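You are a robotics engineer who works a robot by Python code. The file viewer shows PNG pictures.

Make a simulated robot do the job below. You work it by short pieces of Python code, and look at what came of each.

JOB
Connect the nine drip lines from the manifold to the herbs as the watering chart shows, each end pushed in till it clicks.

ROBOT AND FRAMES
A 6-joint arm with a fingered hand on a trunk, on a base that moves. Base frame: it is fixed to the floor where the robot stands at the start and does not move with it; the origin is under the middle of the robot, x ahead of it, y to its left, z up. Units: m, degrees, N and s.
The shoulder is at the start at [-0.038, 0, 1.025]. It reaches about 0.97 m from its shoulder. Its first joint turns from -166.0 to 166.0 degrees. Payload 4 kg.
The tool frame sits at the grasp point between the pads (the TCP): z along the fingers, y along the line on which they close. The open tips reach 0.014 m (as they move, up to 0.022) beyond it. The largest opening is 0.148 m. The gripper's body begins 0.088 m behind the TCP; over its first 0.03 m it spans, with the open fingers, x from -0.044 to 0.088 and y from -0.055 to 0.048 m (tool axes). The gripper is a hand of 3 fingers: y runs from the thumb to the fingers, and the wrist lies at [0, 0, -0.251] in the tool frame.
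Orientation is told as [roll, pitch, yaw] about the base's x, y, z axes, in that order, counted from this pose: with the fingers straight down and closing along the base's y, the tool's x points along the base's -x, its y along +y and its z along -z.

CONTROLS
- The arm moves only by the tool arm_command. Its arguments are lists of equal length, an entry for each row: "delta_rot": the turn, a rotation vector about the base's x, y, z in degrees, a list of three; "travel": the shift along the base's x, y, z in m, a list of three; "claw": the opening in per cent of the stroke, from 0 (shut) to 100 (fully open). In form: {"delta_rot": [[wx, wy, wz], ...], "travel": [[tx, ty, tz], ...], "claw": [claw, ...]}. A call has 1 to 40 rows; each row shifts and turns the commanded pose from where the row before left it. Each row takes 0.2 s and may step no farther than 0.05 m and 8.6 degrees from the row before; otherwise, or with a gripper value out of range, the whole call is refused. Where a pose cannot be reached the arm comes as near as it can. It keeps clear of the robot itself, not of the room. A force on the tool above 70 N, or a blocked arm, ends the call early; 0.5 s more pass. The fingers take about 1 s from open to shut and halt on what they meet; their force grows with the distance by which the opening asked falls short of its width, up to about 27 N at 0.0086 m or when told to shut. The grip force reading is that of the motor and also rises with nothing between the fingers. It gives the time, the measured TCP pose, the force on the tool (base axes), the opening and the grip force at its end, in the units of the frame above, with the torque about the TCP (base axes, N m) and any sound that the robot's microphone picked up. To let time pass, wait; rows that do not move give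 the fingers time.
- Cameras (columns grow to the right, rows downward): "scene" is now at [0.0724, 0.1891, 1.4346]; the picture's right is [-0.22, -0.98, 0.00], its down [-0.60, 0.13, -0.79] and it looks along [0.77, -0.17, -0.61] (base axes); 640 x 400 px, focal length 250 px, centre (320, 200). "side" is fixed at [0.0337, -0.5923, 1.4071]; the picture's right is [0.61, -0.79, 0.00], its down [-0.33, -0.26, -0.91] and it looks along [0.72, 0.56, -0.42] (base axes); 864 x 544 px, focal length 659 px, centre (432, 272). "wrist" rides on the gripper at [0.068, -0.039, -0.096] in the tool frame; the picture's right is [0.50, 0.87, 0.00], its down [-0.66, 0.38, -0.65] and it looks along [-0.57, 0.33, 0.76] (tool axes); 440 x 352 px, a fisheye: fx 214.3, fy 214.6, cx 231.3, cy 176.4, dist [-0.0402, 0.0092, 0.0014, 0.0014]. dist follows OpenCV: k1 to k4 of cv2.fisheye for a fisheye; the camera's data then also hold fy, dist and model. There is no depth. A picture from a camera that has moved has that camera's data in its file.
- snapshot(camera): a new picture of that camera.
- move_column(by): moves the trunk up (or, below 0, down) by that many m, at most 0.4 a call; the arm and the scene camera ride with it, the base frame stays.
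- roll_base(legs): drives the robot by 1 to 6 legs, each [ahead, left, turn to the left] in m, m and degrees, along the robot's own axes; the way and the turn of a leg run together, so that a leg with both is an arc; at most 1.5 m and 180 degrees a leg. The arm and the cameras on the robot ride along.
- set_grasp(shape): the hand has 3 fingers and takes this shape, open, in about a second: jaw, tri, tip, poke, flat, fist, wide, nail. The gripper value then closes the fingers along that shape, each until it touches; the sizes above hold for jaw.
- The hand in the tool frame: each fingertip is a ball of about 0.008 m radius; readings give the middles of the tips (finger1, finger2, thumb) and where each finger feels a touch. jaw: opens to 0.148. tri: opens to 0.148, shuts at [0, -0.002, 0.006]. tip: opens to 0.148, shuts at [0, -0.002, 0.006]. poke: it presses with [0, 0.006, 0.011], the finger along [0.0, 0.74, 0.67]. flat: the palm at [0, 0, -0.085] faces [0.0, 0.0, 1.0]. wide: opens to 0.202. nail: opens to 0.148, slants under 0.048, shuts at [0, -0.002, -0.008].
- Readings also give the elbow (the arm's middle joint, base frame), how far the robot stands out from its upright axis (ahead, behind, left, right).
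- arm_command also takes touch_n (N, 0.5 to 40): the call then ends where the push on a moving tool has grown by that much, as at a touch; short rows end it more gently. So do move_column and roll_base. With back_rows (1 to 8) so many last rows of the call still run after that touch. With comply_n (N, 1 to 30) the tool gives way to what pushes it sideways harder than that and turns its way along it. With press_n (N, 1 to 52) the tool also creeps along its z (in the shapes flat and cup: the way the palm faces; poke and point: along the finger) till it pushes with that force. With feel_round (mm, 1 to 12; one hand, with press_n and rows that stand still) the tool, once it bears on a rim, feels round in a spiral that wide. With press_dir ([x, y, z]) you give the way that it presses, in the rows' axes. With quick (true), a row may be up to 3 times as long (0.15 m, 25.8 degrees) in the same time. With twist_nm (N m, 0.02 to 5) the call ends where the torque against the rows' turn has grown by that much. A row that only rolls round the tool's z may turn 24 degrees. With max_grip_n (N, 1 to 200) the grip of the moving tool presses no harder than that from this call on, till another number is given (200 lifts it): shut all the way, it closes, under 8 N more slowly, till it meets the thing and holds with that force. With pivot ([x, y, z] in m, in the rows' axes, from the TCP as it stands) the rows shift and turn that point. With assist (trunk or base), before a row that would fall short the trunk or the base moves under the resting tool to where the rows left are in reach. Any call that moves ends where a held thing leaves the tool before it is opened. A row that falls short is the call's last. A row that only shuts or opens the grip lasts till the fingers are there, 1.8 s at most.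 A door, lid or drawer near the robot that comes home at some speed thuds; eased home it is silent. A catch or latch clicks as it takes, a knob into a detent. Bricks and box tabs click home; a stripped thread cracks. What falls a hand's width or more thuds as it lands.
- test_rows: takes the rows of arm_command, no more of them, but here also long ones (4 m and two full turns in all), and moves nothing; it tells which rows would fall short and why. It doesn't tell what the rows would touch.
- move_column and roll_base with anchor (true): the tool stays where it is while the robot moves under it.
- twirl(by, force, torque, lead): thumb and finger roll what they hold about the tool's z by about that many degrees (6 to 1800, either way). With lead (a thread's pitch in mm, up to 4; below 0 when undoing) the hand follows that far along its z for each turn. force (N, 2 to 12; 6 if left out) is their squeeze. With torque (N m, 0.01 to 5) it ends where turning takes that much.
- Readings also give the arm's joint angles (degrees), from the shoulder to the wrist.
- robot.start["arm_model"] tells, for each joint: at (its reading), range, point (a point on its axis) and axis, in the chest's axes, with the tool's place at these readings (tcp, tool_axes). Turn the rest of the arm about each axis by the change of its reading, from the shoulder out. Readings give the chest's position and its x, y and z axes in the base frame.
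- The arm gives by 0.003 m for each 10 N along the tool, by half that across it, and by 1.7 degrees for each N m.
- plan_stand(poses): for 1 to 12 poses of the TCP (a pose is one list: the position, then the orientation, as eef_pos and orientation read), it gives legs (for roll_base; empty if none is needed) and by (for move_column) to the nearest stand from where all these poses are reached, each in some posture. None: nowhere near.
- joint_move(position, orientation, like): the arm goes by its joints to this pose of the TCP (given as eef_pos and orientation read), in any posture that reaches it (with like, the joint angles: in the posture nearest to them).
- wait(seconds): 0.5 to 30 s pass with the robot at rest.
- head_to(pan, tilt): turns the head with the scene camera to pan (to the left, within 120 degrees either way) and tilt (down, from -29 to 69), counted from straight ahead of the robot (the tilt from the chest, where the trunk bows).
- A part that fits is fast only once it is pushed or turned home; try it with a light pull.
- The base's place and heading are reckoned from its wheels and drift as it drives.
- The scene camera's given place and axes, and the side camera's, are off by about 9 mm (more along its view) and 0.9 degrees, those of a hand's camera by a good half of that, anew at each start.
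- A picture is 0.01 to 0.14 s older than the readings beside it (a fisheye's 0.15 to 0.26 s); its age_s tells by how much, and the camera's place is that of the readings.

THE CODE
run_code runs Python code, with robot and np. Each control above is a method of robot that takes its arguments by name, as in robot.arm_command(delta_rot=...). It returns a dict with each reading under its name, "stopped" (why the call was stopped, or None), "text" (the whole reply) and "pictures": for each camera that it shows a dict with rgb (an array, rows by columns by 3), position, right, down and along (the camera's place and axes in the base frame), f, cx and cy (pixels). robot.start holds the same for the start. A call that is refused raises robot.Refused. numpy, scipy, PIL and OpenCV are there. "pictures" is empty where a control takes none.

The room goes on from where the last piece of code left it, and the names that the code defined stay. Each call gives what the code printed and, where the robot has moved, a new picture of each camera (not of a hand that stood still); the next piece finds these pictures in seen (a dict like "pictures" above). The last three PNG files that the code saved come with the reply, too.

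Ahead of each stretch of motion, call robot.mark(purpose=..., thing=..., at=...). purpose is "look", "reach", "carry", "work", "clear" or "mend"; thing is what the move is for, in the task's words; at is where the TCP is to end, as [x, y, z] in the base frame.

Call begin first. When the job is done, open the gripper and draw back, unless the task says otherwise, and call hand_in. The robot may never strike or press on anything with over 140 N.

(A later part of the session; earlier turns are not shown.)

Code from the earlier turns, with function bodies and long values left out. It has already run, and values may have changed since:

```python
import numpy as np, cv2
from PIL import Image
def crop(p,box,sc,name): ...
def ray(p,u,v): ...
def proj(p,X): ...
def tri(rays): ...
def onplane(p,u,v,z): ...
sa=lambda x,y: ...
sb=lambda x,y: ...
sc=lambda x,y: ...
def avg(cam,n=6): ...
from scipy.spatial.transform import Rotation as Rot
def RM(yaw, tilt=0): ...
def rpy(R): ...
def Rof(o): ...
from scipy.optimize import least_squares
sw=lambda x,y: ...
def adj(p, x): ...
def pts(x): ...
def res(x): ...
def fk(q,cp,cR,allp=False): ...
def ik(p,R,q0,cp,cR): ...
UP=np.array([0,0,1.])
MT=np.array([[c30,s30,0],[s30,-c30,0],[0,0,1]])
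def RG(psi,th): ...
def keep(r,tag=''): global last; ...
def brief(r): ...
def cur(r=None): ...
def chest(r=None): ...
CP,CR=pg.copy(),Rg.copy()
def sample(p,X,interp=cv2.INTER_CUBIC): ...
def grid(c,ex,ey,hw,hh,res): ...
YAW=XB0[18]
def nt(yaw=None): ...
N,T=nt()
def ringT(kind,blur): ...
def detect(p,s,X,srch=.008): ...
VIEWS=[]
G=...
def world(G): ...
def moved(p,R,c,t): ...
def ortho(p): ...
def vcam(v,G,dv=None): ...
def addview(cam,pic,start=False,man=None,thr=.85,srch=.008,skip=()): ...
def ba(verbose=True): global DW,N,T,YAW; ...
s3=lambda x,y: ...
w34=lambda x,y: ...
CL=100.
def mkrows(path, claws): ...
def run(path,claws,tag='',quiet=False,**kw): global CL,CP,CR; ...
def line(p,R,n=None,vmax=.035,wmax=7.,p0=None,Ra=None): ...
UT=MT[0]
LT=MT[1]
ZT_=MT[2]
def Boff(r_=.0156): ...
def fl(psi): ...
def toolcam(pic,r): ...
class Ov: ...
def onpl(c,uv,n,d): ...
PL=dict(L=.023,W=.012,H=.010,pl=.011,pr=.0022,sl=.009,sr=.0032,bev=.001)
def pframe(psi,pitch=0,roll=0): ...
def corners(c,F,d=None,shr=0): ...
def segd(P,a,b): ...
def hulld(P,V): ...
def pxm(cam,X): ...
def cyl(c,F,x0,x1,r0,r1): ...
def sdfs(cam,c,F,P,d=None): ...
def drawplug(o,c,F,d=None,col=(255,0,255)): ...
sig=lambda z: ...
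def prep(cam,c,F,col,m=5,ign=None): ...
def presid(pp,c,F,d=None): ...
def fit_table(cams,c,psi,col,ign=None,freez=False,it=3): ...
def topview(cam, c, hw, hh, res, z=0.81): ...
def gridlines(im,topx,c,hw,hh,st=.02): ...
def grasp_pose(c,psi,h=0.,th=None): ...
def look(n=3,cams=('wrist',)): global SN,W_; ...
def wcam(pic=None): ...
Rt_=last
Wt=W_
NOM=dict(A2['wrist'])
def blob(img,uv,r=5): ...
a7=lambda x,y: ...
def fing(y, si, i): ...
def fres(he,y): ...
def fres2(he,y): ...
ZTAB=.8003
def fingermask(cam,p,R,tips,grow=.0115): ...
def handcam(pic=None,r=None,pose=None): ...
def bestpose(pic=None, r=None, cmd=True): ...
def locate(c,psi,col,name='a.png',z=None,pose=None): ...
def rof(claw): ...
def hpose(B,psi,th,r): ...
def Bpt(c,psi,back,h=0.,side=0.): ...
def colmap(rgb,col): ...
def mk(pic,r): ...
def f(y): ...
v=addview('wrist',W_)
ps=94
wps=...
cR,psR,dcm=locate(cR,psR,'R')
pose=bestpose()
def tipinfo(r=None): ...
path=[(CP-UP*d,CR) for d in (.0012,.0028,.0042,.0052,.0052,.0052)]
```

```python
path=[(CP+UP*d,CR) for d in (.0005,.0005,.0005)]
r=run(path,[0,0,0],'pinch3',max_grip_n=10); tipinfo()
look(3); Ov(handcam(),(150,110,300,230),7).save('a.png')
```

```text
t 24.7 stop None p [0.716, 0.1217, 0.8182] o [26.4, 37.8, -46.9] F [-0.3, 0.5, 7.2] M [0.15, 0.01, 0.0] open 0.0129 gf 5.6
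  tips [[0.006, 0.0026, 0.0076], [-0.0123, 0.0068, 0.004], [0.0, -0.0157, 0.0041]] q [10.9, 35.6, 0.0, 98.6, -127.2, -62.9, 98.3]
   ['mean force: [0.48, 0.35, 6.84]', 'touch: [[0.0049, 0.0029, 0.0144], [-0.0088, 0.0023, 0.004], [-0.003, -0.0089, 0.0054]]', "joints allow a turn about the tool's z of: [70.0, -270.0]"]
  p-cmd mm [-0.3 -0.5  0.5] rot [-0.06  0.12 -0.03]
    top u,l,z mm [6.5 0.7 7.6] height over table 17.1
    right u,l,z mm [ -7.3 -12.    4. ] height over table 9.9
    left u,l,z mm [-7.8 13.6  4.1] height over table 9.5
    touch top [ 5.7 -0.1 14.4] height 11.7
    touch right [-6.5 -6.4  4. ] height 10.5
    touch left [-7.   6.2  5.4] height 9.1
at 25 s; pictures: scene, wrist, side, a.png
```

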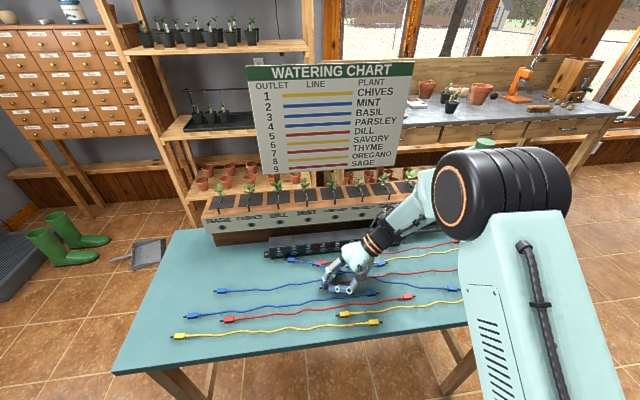

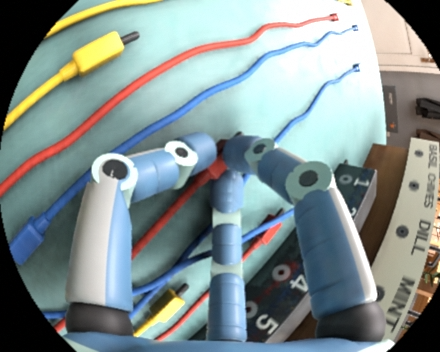

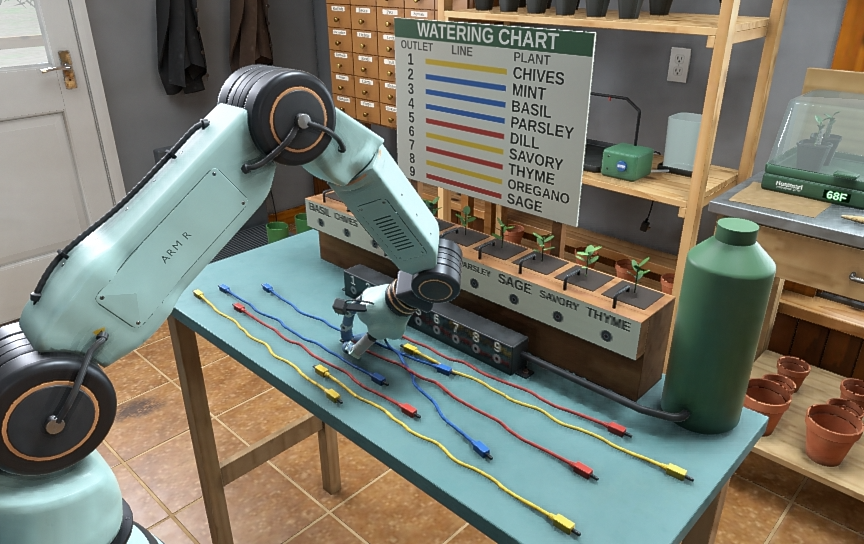

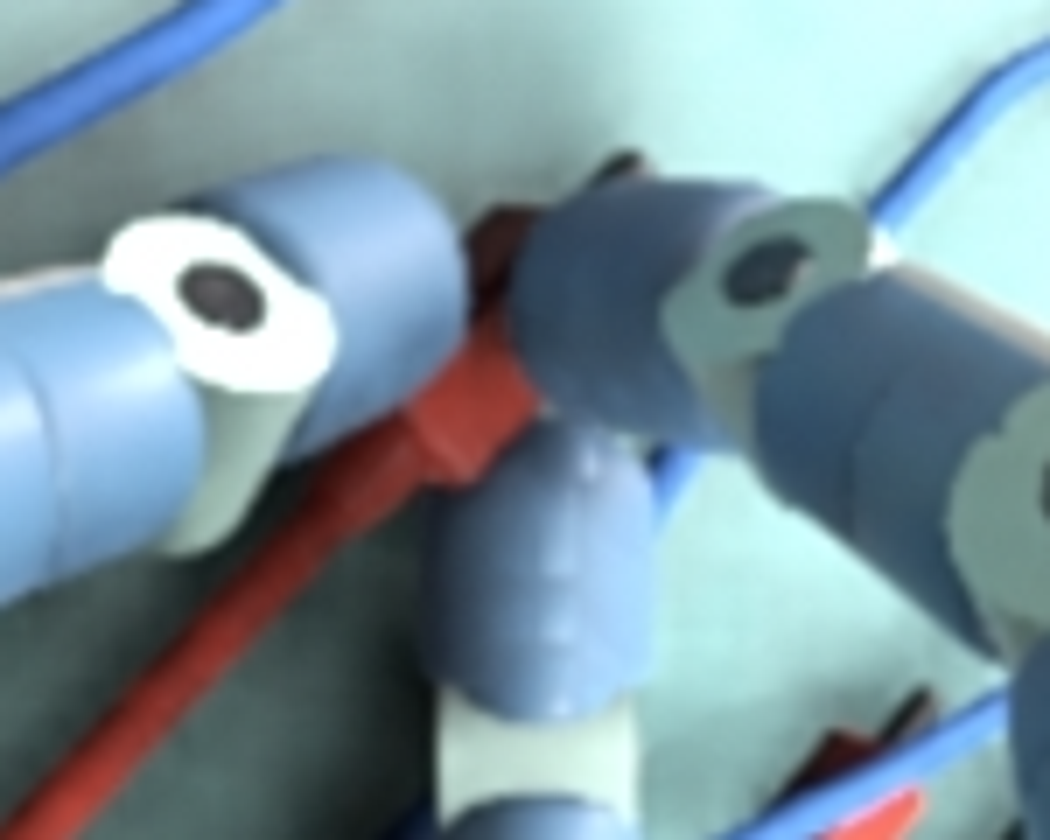

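```python
robot.mark(purpose="carry",thing="red drip line, manifold end, to outlet 9",at=[float(v) for v in DW['o9']-N*.02+UP*.01])
path=[(CP+UP*d,CR) for d in (.002,.005,.010,.017,.024,.028,.028)]
r=run(path,[0]*7,'lift2'); tipinfo()
look(3,('wrist','scene')); Ov(handcam(),(150,110,300,230),7).save('a.png')
crop(SN['scene'],(305,240,385,300),14,'b.png')
```

```text
t 26.5 stop None p [0.716, 0.1215, 0.8439] o [26.2, 37.7, -47.1] F [-0.1, -0.8, -0.2] M [0.01, 0.01, 0.01] open 0.012 gf 7.0
  tips [[0.0013, 0.0002, 0.004], [-0.011, 0.0063, 0.0037], [0.0, -0.0144, 0.004]] q [10.9, 32.5, 0.0, 98.9, -128.5, -64.5, 100.9]
   ['touch: [[-0.0029, -0.0004, 0.0071], [-0.008, 0.0017, 0.0048], [-0.0029, -0.0082, 0.0041]]', "joints allow a turn about the tool's z of: [70.0, -270.0]"]
  p-cmd mm [-0.3 -0.7 -1.8] rot [-0.24  0.17 -0.11]
    top u,l,z mm [1.2 0.5 4. ] height over table 41.6
    right u,l,z mm [ -6.4 -11.    3.7] height over table 36.4
    left u,l,z mm [-7.2 12.5  4. ] height over table 35.7
    touch top [-2.7 -1.1  7.1] height 36.6
    touch right [-6.1 -5.5  4.8] height 35.9
    touch left [-6.6  5.7  4.1] height 36.1
at 27 s; pictures: scene, wrist, side, a.png, b.png
```

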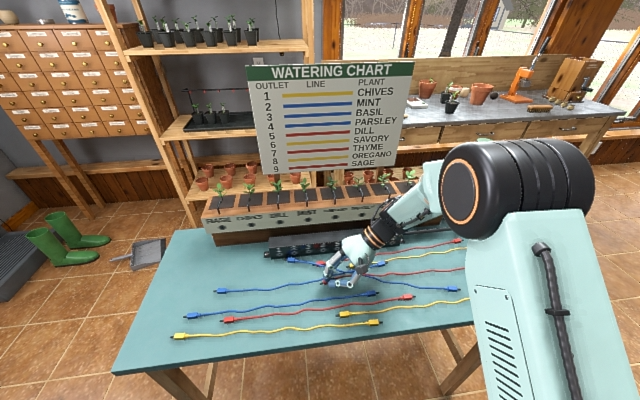

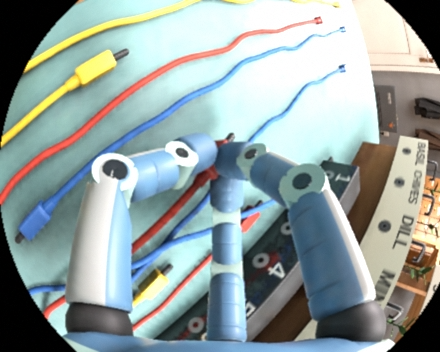

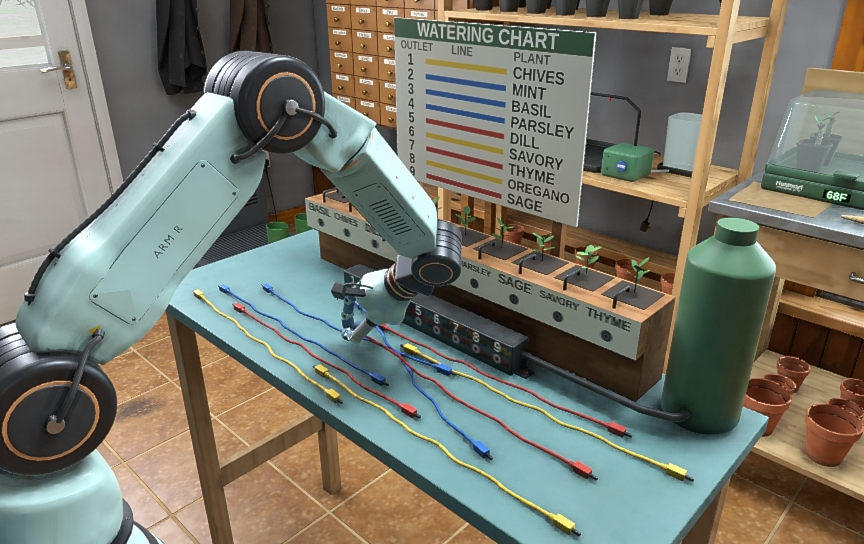

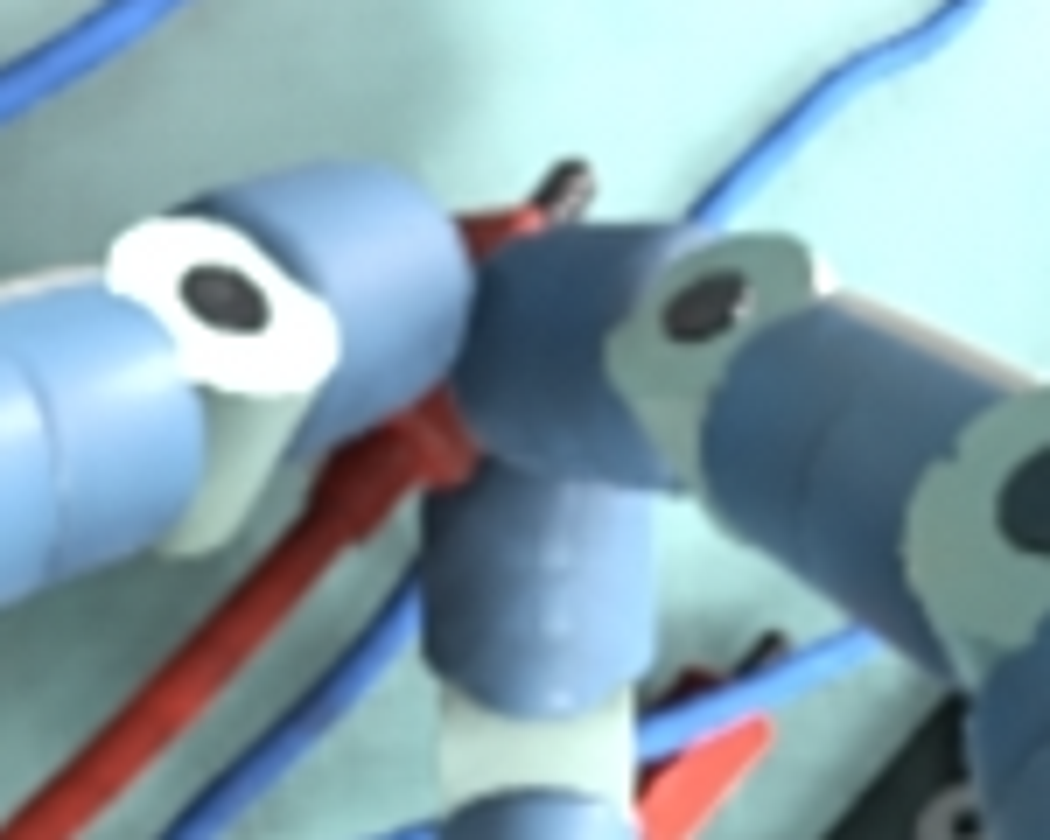

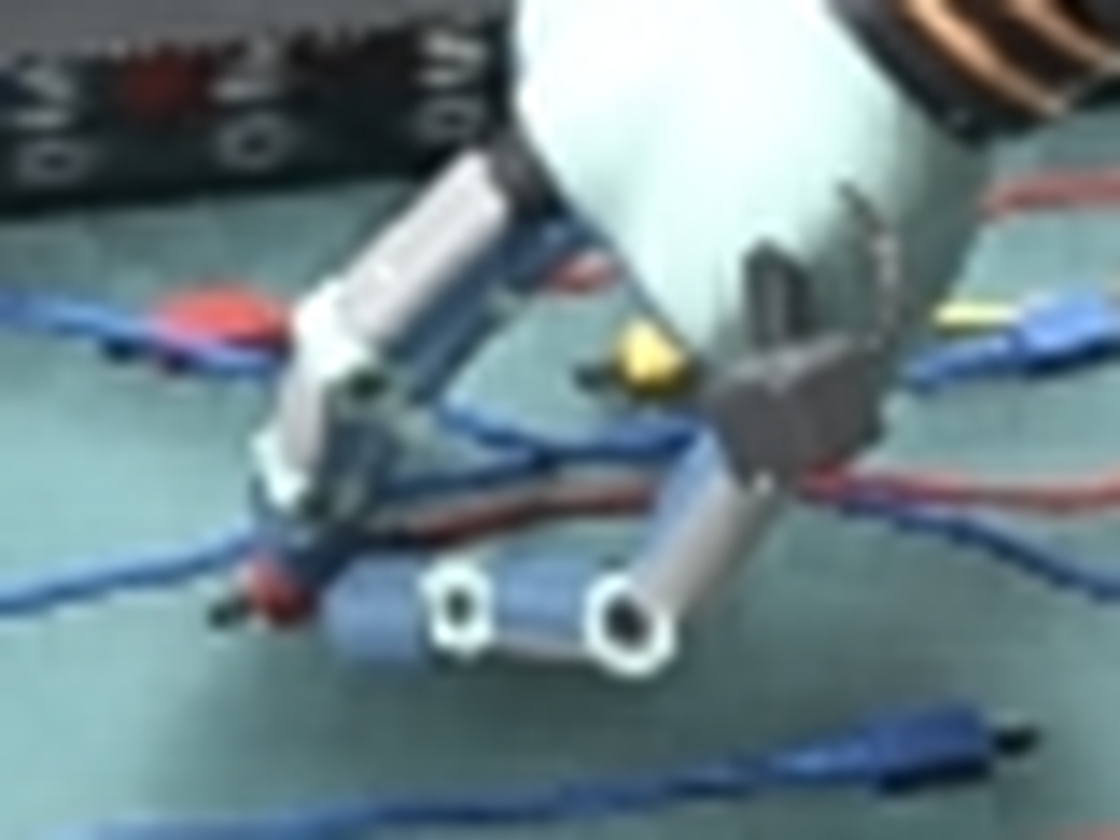

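```python
PL.update(H=.011)
def Ftool(th,yaw=0,roll=0):
    t=np.radians(th); f=ZT_*np.sin(t)+UT*np.cos(t); up=-ZT_*np.cos(t)+UT*np.sin(t)
    return np.stack([f,LT,up],1)@Rot.from_euler('ZX',[yaw,roll],degrees=True).as_matrix()
I3=np.eye(3)
def inhand(col,th0=58,name='a.png',x0=None,pic=None,r=None,back=.007,drop=.004):
    r=r or last; cm=handcam(pic,pose=(np.zeros(3),I3)); tips=np.array(r['fingertips']); B=(tips[1]+tips[2])/2
    tc_=r.get('touch')
    if tc_ and tc_[1] is not None and tc_[2] is not None: B=B+LT*(((np.array(tc_[1])+np.array(tc_[2]))/2-B)@LT)*.5
    fm=fingermask(cm,np.zeros(3),I3,tips,.0098); rgb=cm['rgb'].astype(float)
    def ign(P):
        q=rgb[P[:,1].astype(int),P[:,0].astype(int)]
        if col=='B': return fm(P,(0,2))
        return fm(P,(0,2))&(colmap(q,col)<.25)
    def pose(x):
        F=Ftool(x[0],x[1],x[2]); return B+F@(x[3:6]*.001),F
    xp=np.array([th0,0,0,back*1000,0,-drop*1000]); sd=np.array([15,2.5,8,5,.5,1.5]); x=xp.copy() if x0 is None else np.array(x0,float)
    for k in range(4):
        pp=prep(cm,*pose(x),col,m=9 if k<2 else 4,ign=ign)
        s=least_squares(lambda y:np.r_[presid(pp,*pose(y)),(y-xp)/sd*.6],x,x_scale=[3,3,5,1,1,1],loss='soft_l1',f_scale=.5,max_nfev=25,jac='3-point'); x=s.x
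    c,F=pose(x); o=Ov(cm,(165,115,275,205),10); drawplug(o,c,F); o.poly(cyl(c,F,-PL['L']/2,-PL['L']/2-PL['sl'],PL['sr']*1.08,PL['sr']*.92)[12:],closed=True); o.save(name)
    tip=c+F[:,0]*(PL['L']/2+PL['pl'])
    print('in hand: th,yaw,roll,fwd,left,up',np.round(x,1),'err',round(float(np.sqrt(np.mean(s.fun**2))),3),'tip u,l,z',np.round(MT@tip*1000,1))
    return dict(c=c,F=F,tip=tip,x=x)
IH=inhand('R')
```

```text
in hand: th,yaw,roll,fwd,left,up [59.5 -1.7  1.5  8.  -0.2 -5.6] err 0.135 tip u,l,z [ 4.  -0.5 33.1]
at 27 s; pictures: a.png
```

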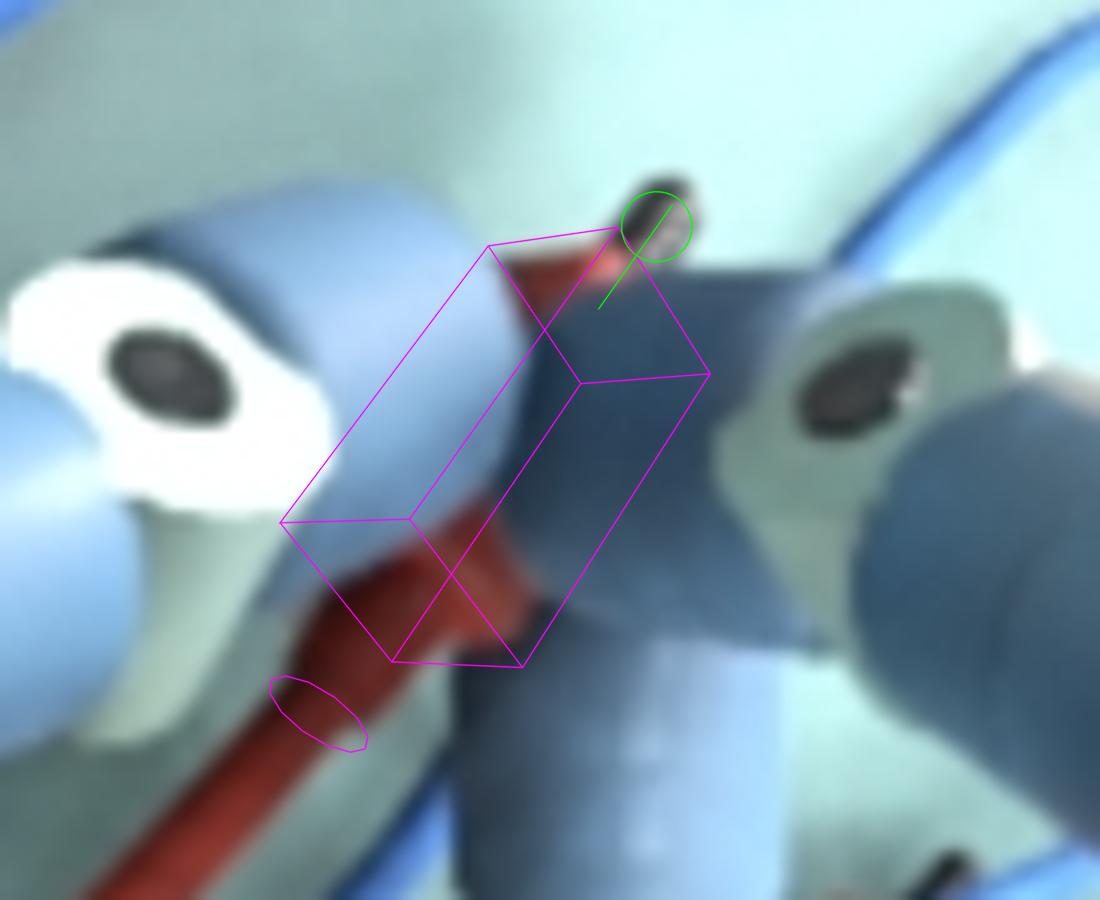

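```python
def angles(R):
    z=R[:,2]; return np.degrees(np.arctan2(z[1],z[0])),np.degrees(np.arccos(-z[2]))
def spline(wps,vmax=.04,wmax=7.5,start=True,minrows=2):
    # wps: list of (p,psi,th); smooth path from the commanded pose, eased at both ends
    ps0,th0=angles(CR); Q=[np.r_[CP,ps0,th0]]+[np.r_[w[0],w[1],w[2]] for w in wps]; Q=np.array(Q)
    from scipy.interpolate import PchipInterpolator
    def cost(a,b): return max(np.linalg.norm(a[:3]-b[:3])/vmax,np.hypot(a[3]-b[3],a[4]-b[4])/wmax,.05)
    u=np.r_[0,np.cumsum([cost(Q[i],Q[i+1]) for i in range(len(Q)-1)])]
    sp=PchipInterpolator(u,Q); uu=np.linspace(0,u[-1],400); D=sp(uu)
    c=np.r_[0,np.cumsum([max(np.linalg.norm(D[i+1,:3]-D[i,:3])/vmax,np.hypot(*(D[i+1,3:]-D[i,3:]))/wmax) for i in range(399)])]+np.arange(400)*1e-9
    sl=np.array([.3,.6,.85]); tot=c[-1]
    if tot<=2*sl.sum(): 
        n=max(minrows,int(np.ceil(tot/.6))); k=np.arange(1,n+1)/n; cs=tot*(.4*k+.6*(3*k**2-2*k**3))
    else:
        m=int(np.ceil(tot-2*sl.sum())); st=np.r_[sl,np.ones(m),sl[::-1]]; cs=np.cumsum(st)*tot/st.sum()
    out=[]; E=CR@RG(ps0,th0).T; ev=Rot.from_matrix(E).as_rotvec()
    for i,k in enumerate(cs):
        d=sp(np.interp(k,c,uu)); w=max(0,1-(i+1)/min(4,len(cs)))
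        out.append((d[:3].copy(),Rot.from_rotvec(ev*w).as_matrix()@RG(d[3],d[4])))
    return out
def check(path,claws=None):
    r=robot.test_rows(**mkrows(path,claws or [CL]*len(path))); print(len(path),'rows:',r['text'][:300])
    q=np.array(last['joint angles'],float); Qs=[]
    for p,R in path: q,e=ik(p,R,q,*chest()); Qs.append(q)
    Qs=np.array(Qs); print('  qmin',np.round(Qs.min(0)),'qmax',np.round(Qs.max(0)),'max step',np.round(np.abs(np.diff(Qs,axis=0)).max(0)) if len(Qs)>1 else '')
def sockpose(s,gap,ih=None,off=(0,0)):
    ih=ih or IH; th=ih['x'][0]; psi=YAW-ih['x'][1]; R=RG(psi,th)
    return DW[s]-N*gap+T*off[0]+UP*off[1]-R@ih['tip'],psi,th
pg,ps,th=sockpose('o9',.012); print(pg,ps,th)
path=spline([(np.array([.712,.07,.885]),70,50),(np.array([.715,-.04,.89]),25,56),(pg-N*.025+UP*.018,ps,th),(pg,ps,th)])
check(path)
r=run(path+[path[-1]]*2,[0]*(len(path)+2),'carry'); tipinfo()
look(3,('wrist','side')); Ov(handcam(),(130,70,330,230),6).save('b.png')
IH2=inhand('R',x0=IH['x'])
```

```text
[ 0.7686 -0.1093  0.8336] -3.7832485779891787 59.472221576692895
17 rows: every row is in reach
fingertips at the last pose, as now bent (base frame): [[0.772, -0.109, 0.832], [0.767, -0.12, 0.825], [0.768, -0.097, 0.824]]
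  qmin [  12.   17.    0.  100. -127.  -64.   69.] qmax [ 29.  32.   0. 137. -22. -50. 101.] max step [ 3.  4.  0.  4. 12.  2.  4.]
t 30.9 stop None p [0.7661, -0.1104, 0.8322] o [40.2, 48.1, -135.3] F [0.6, -0.6, -0.1] M [0.0, 0.0, 0.0] open 0.0119 gf 7.0
  tips [[0.0023, -0.0003, 0.0054], [-0.0109, 0.0054, 0.0044], [0.0002, -0.0151, 0.0052]] q [21.8, 28.9, 0.0, 130.3, -22.0, -50.5, 68.9]
   ['mean force: [0.38, -0.12, -0.28]', 'touch: [[-0.0027, -0.0013, 0.0062], [-0.0074, 0.0007, 0.0041], [-0.003, -0.0094, 0.0038]]', "joints allow a turn about the tool's z of: [100.0, -240.0]"]
  p-cmd mm [-2.5 -1.1 -1.4] rot [-0.06  0.15 -0.1 ]
    top u,l,z mm [1.8 1.4 5.4] height over table 30.7
    right u,l,z mm [ -6.7 -10.1   4.4] height over table 23.9
    left u,l,z mm [-7.4 13.2  5.2] height over table 22.9
    touch top [-3.  -0.2  6.2] height 26.2
    touch right [-6.1 -4.3  4.1] height 24.6
    touch left [-7.3  6.6  3.8] height 23.7
in hand: th,yaw,roll,fwd,left,up [73.6 -7.7  6.3  9.7  0.1 -2.4] err 0.197 tip u,l,z [-0.2 -2.6 36.3]
at 31 s; pictures: scene, wrist, side, b.png, a.png
```

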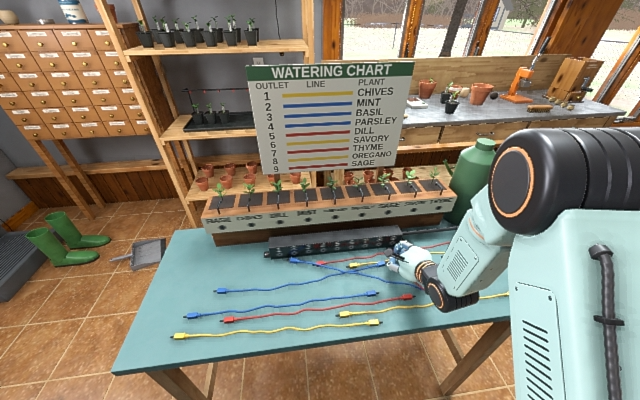

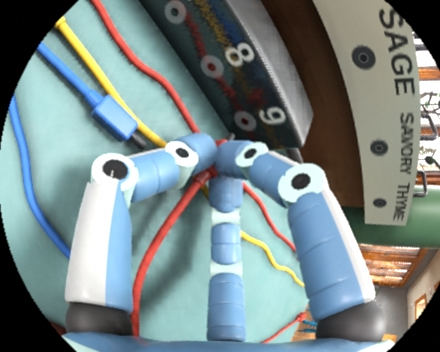

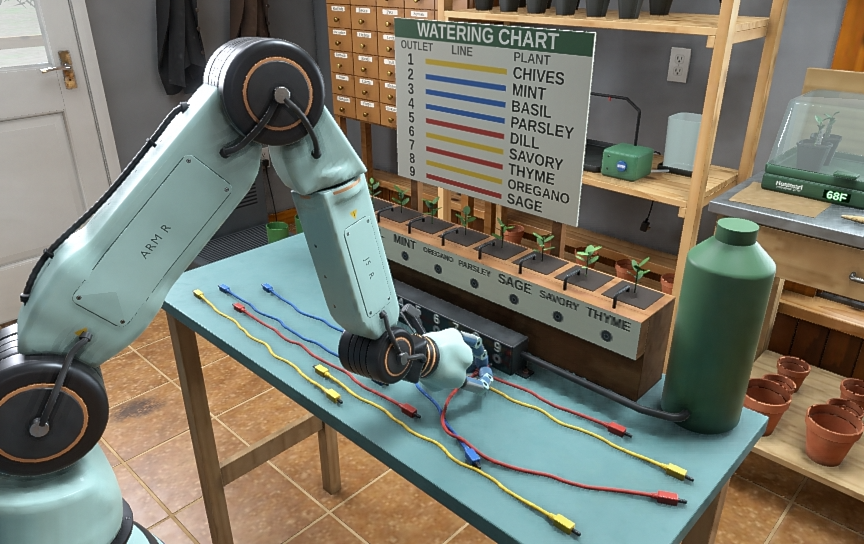

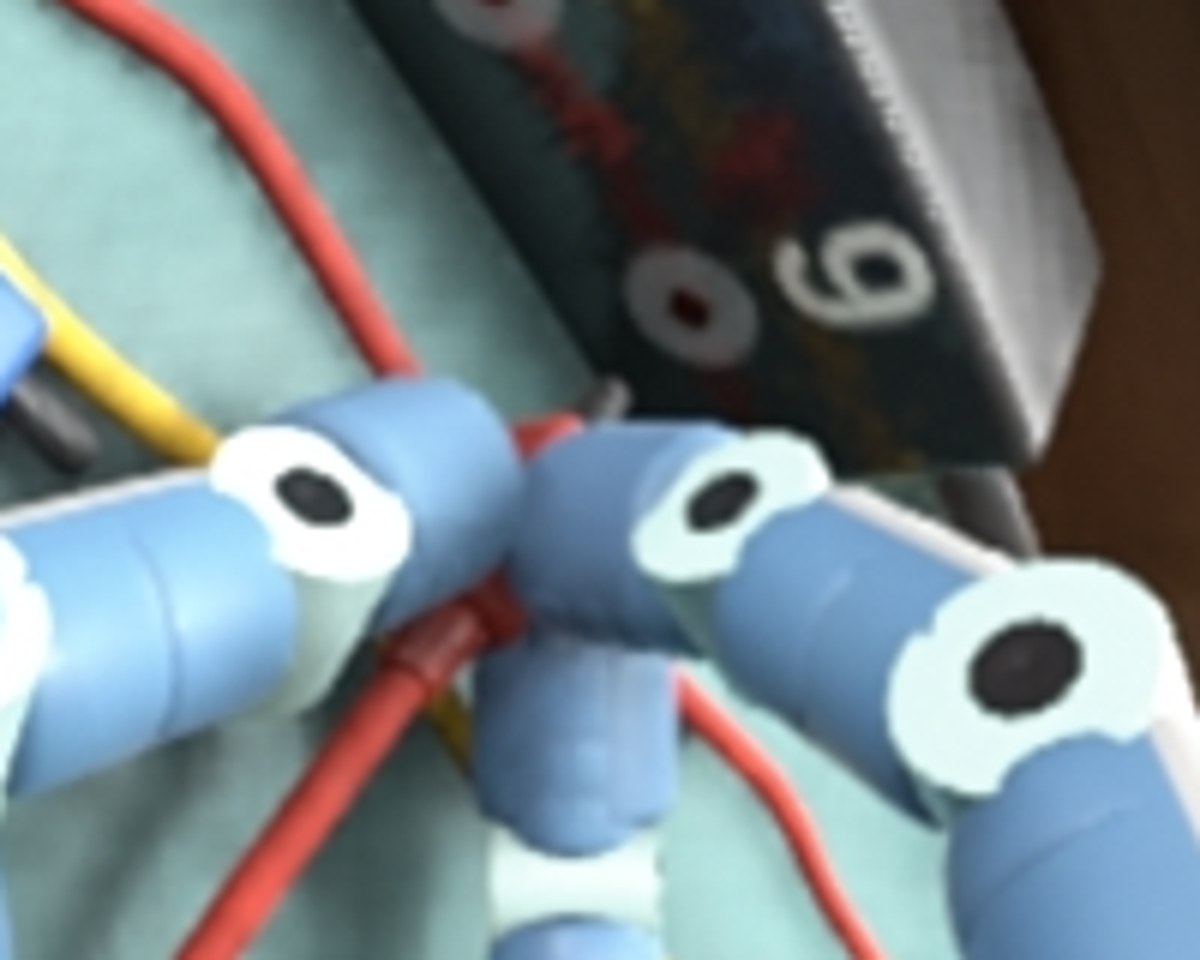

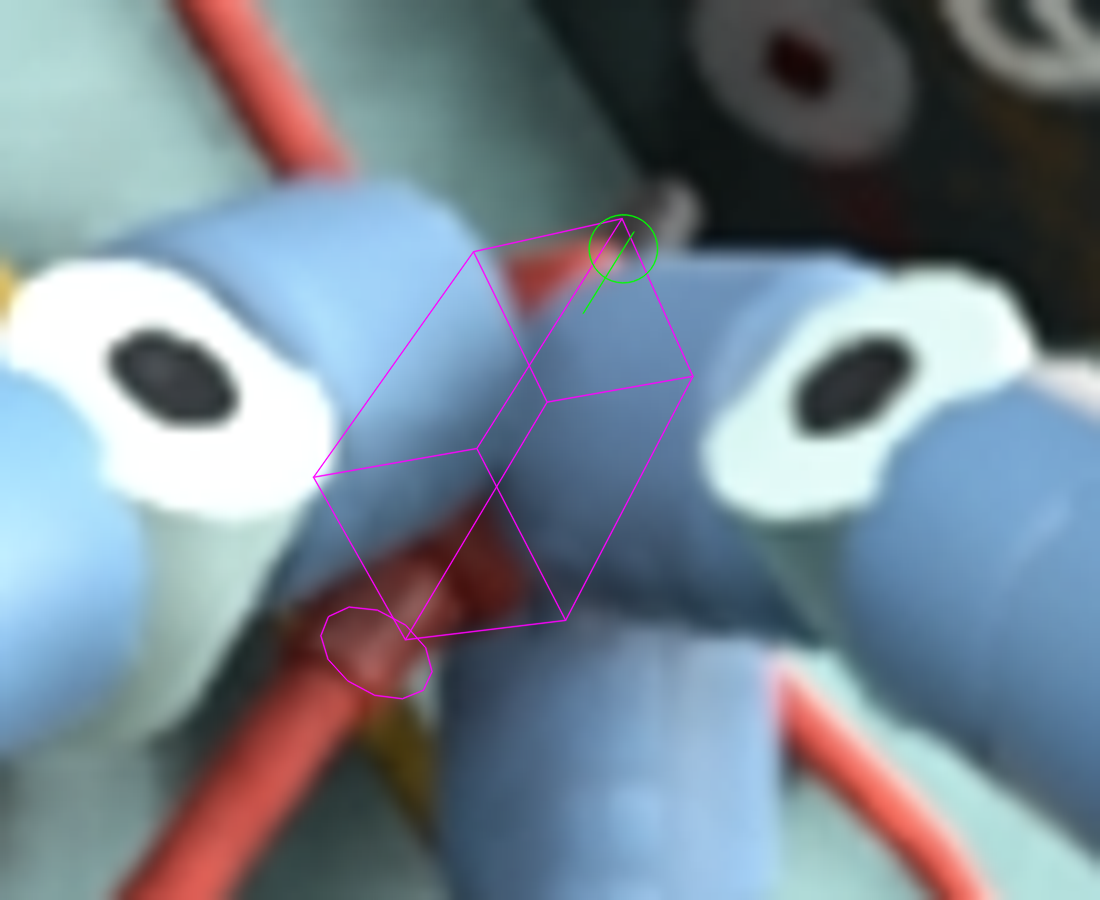

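```python
PL['sl']=.0072
z10=lambda x,y:np.array([165+x/10-.5,115+y/10-.5])
def keyfit(tip_uv,rel_uv,r=None,pic=None,name='a.png',extra=None,drop=4.3):
    r=r or last; cm=handcam(pic,pose=(np.zeros(3),I3)); tips=np.array(r['fingertips']); B=(tips[1]+tips[2])/2
    def pose(x):
        F=Ftool(x[0],x[1],x[2]); return B+F@(x[3:6]*.001),F
    xp=np.array([60,0,0,7,0,-drop]); sd=np.array([20,3,6,6,.5,1.2])
    def f(x):
        c,F=pose(x); e=list((proj(cm,c+F[:,0]*(PL['L']/2+PL['pl']-PL['pr']))-tip_uv)/.4)
        if rel_uv is not None: e+=list((proj(cm,c-F[:,0]*(PL['L']/2+PL['sl']))-rel_uv)/.8)
        for sg,uv in (extra or []): e+=list((proj(cm,c+F@(np.array(sg)*[PL['L']/2-.0005,PL['W']/2-.0005,PL['H']/2-.0005]))-uv)/1.)
        return np.r_[e,(x-xp)/sd]
    s=least_squares(f,xp); x=s.x; c,F=pose(x)
    o=Ov(cm,(165,115,275,205),10); drawplug(o,c,F); o.poly(cyl(c,F,-PL['L']/2,-PL['L']/2-PL['sl'],PL['sr']*1.08,PL['sr']*.92)[12:],closed=True); o.save(name)
    tip=c+F[:,0]*(PL['L']/2+PL['pl'])
    print('in hand: th,yaw,roll,fwd,left,up',np.round(x,1),'sd',np.round(np.sqrt(np.diag(np.linalg.inv(s.jac.T@s.jac))),1),'res',np.round(s.fun,1),'tip u,l,z',np.round(MT@tip*1000,1))
    return dict(c=c,F=F,tip=tip,x=x)
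IH=keyfit(z10(668,213),z10(328,668))
def viewpose(v):
    # tool pose in the world as the rings give it
    c=vcam(v,G); q=adj(NOM,G['wrist']); Rm=np.stack([c['right'],c['down'],c['along']],1)@np.stack([q['right'],q['down'],q['along']],1).T
    return c['position']-Rm@q['position'],Rm
def rel(s,pose,ih=None):
    ih=ih or IH; t=pose[0]+pose[1]@ih['tip']-DW[s]; a=pose[1]@ih['F'][:,0]
    print(s,'tip: gap %.1f right %.1f up %.1f mm; axis right %.1f up %.1f deg'%(-t@N*1000,t@T*1000,t@UP*1000,np.degrees(np.arcsin(a@T)),np.degrees(np.arcsin(a@UP)))); return t
v=addview('wrist',W_); print(v['obs'].keys()); ba()
vp=viewpose(v); print(vp[0],cur()[0],CP); t=rel('o9',vp)
Image.fromarray(np.hstack([sample(vcam(v,G),grid(DW[s_],T,-UP,.014,.014,.00007)) for s_ in('o8','o9','sage')])).save('b.png')
```

```text
in hand: th,yaw,roll,fwd,left,up [58.1 -2.5 -0.4  7.6 -0.  -4.4] sd [1.3 0.9 5.4 0.6 0.4 0.9] res [-0.  -0.1  0.   0.2 -0.1 -0.8 -0.1  0.1 -0.1 -0. ] tip u,l,z [ 5.3  0.2 32.8]
dict_keys(['sage', 'savory', 'thyme', 'o8', 'o9'])
side [-0.6034 -0.086  -0.0286 -0.0007  0.0045 -0.0056] +- [0.1228 0.1526 0.1281 0.0029 0.0024 0.0025]
scene [ 0.4268  0.4946  0.587  -0.0025  0.0125  0.0102] +- [0.2246 0.1716 0.1232 0.0023 0.0033 0.0018]
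wrist [0.1641 0.532  0.3811 0.0019 0.0013 0.0078] +- [0.1067 0.0883 0.1004 0.0003 0.0005 0.0007]
st [0.0018 0.0033 0.2063] +- [0.0013 0.0016 0.1304]
rig [-5.3642  0.8793  0.0599  0.9068  0.0846  0.8281  0.0651  0.8208  0.0448 -0.0322] +- [0.1283 0.0008 0.0006 0.0006 0.0002 0.0007 0.0005 0.0006 0.0001 0.0708]
zp [0.8052] +- [0.0005]
wrist 26 0.47 [-0.0014 -0.0015  0.0355  0.0001  0.0003  0.0001]
scene 34 0.41 [ 0.0254 -0.0305  0.0008 -0.0001  0.0002  0.0001]
wrist 18 0.6 [ 0.0077  0.0558  0.0036 -0.0006 -0.0005  0.0002]
wrist 22 0.99 [0.0442 0.027  0.0591 0.0006 0.0004 0.0003]
wrist 11 0.84 [ 0.0617  0.1526 -0.0808  0.0004 -0.001  -0.0003]
wrist 5 0.31 [ 0.0592 -0.0896  0.026   0.      0.0011  0.0012]
wrist 4 0.26 [-0.1535  0.0098 -0.0366 -0.0002 -0.0011  0.0002]
wrist 5 0.45 [-0.12    0.0348  0.0259 -0.0002  0.0006 -0.0007]
[ 0.7652 -0.1096  0.8316] [ 0.7661 -0.1104  0.8322] [ 0.7686 -0.1093  0.8336]
o9 tip: gap 15.3 right -0.5 up -1.4 mm; axis right 0.9 up 1.3 deg
at 31 s; pictures: a.png, b.png
```

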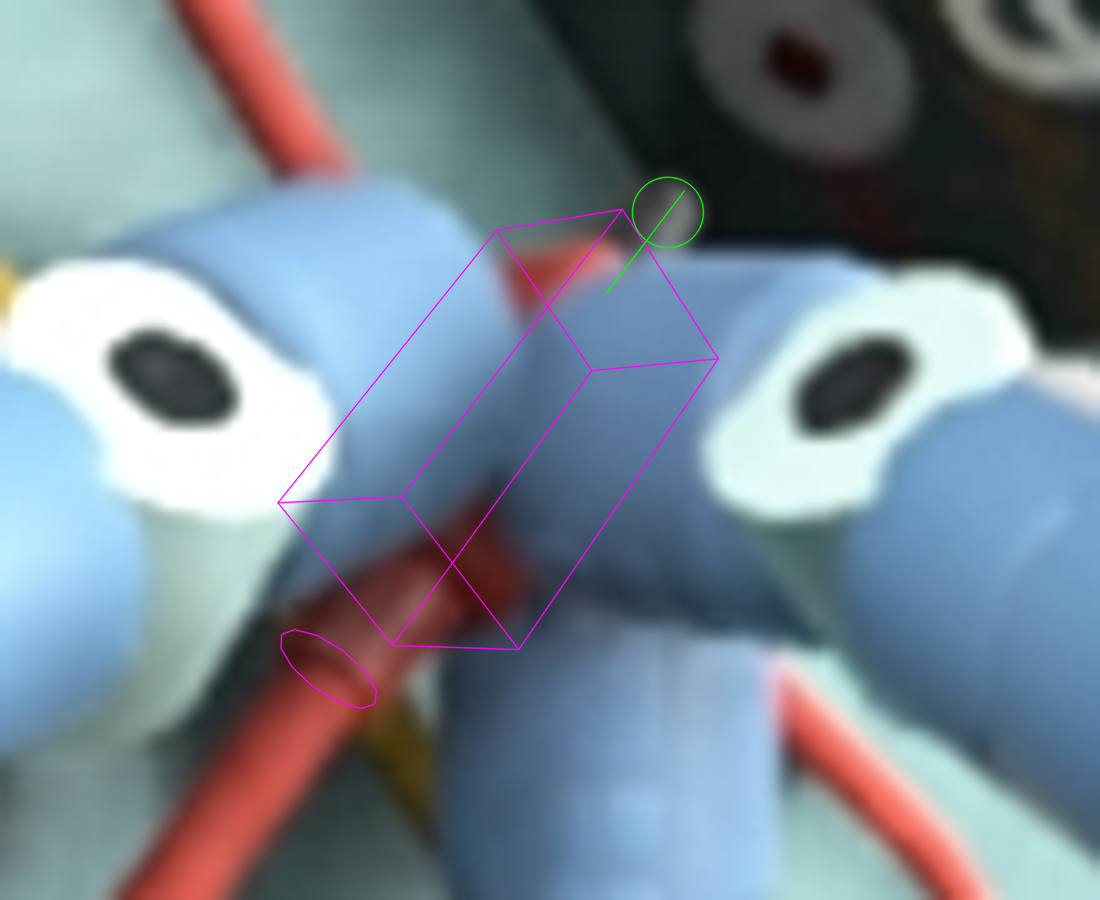

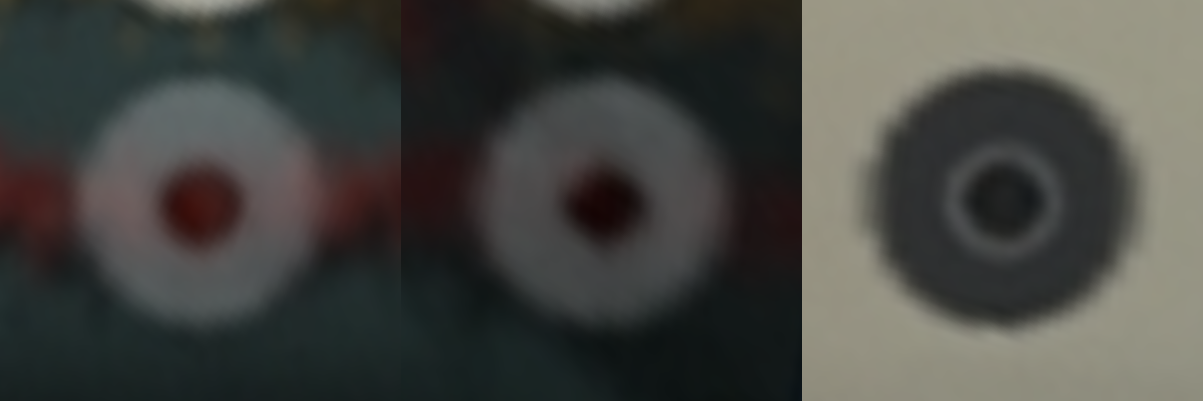

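```python
cm=handcam(Wt,pose=bestpose(Wt,Rt_,False)); o=Ov(cm,(185,120,255,195),15); o.save('a.png')
k7=lambda x,y:np.array([130+x/7-.5,100+y/7-.5])
zc=ZTAB+.0055
kp=dict(tip=onplane(cm,*k7(745,268),zc),rel=onplane(cm,*k7(510,578),zc),flt=onplane(cm,*k7(695,297),zc+.005),flb=onplane(cm,*k7(628,302),zc-.005),frt=onplane(cm,*k7(757,378),zc+.005),rrt=onplane(cm,*k7(615,562),zc+.005),rlt=onplane(cm,*k7(550,487),zc+.005))
for k,v_ in kp.items(): print(k,np.round((v_-kp['tip'])*1000,1))
u=proj(cm,DW['Y2L']).astype(int); Ov(cm,(u[0]-45,u[1]-35,u[0]+45,u[1]+40),14).save('b.png'); print(u)
```

```text
tip [0. 0. 0.]
rel [ -0.4 -37.7   0. ]
flt [-5.6 -9.8  5. ]
flb [-4.8 -9.5 -5. ]
frt [ 4.9 -9.4  5. ]
rrt [  3.9 -31.7   5. ]
rlt [ -5.7 -31.7   5. ]
[102  63]
at 31 s; pictures: a.png, b.png
```

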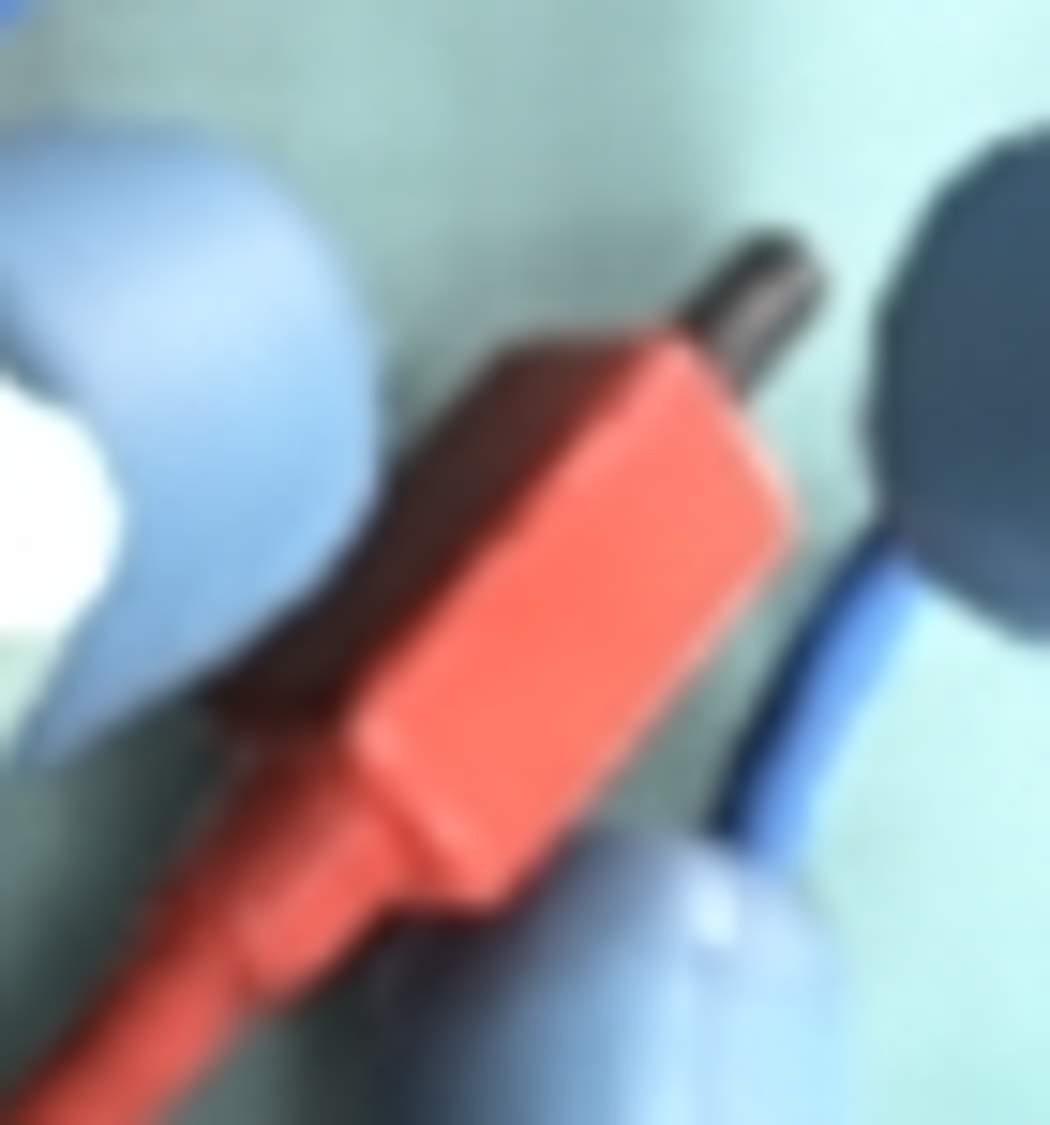

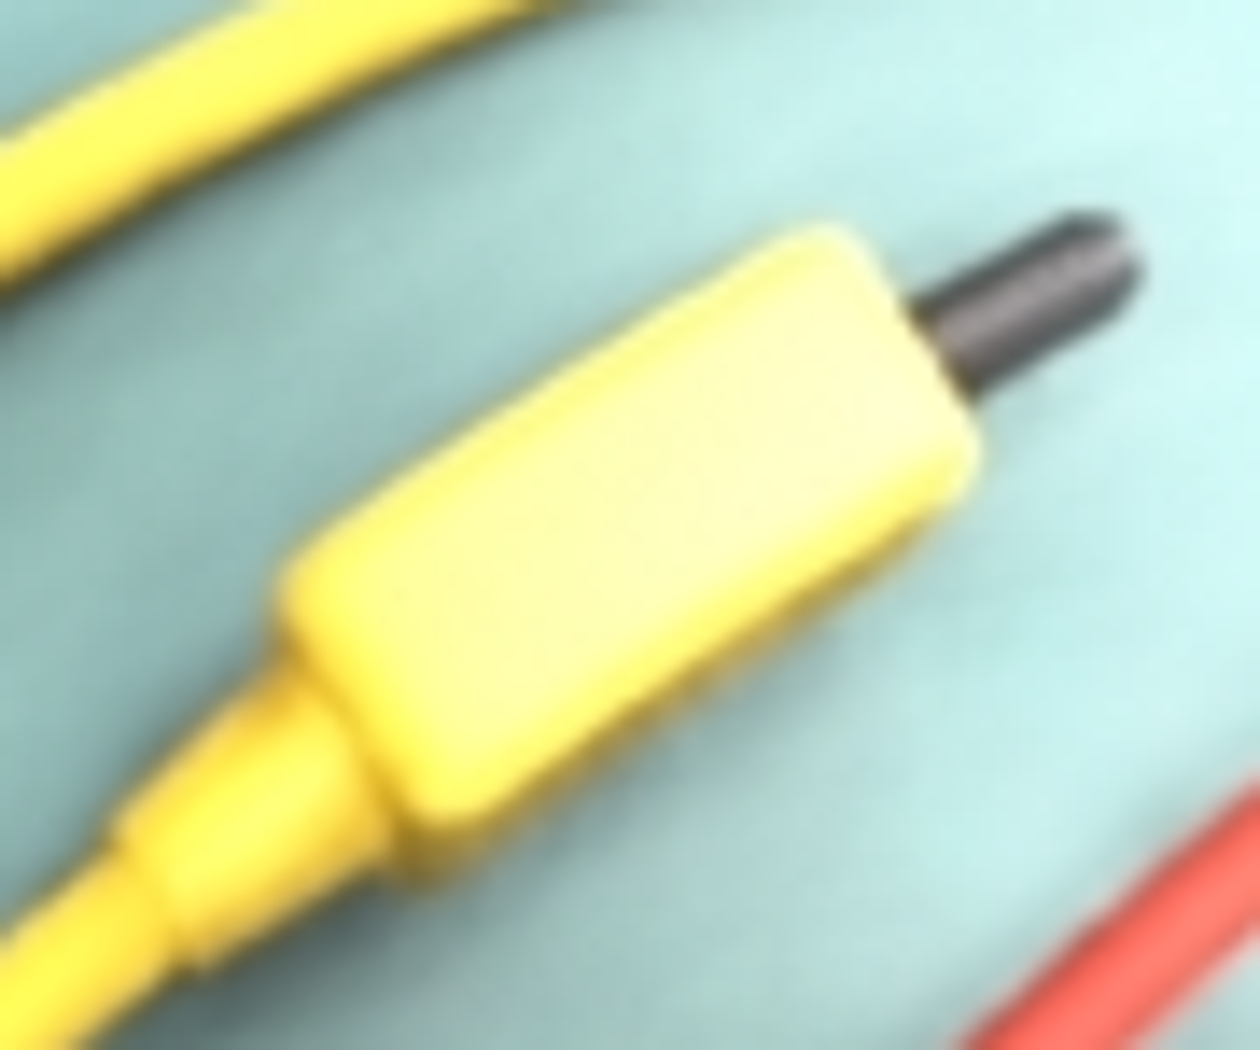

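```python
PL.update(L=.0235,W=.0113,H=.011,pl=.0112,sl=.0055,sr=.0036,bev=.0012)
IH=keyfit(z10(668,213),z10(328,668),extra=[((1,1,1),z10(612,245))])
t=rel('o9',vp)
sv=dict(cam='side',pic=ortho(SN['side']),start=False,d=np.zeros(6)); cs=vcam(sv,G); o=Ov(cs,(455,335,535,405),14)
drawplug(o,vp[0]+vp[1]@IH['c'],vp[1]@IH['F']); o.dot(DW['o9']); o.save('b.png')
```

```text
in hand: th,yaw,roll,fwd,left,up [54.2 -0.2  1.6  5.5  0.  -4.3] sd [1.4 0.9 3.8 0.5 0.4 0.8] res [ 0.1 -0.   0.2 -0.2 -0.4  0.3 -0.3 -0.1  0.3 -0.2  0.1  0. ] tip u,l,z [ 6.1  1.6 30.4]
o9 tip: gap 17.0 right -1.9 up 0.5 mm; axis right -1.4 up 5.1 deg
at 31 s; pictures: a.png, b.png
```

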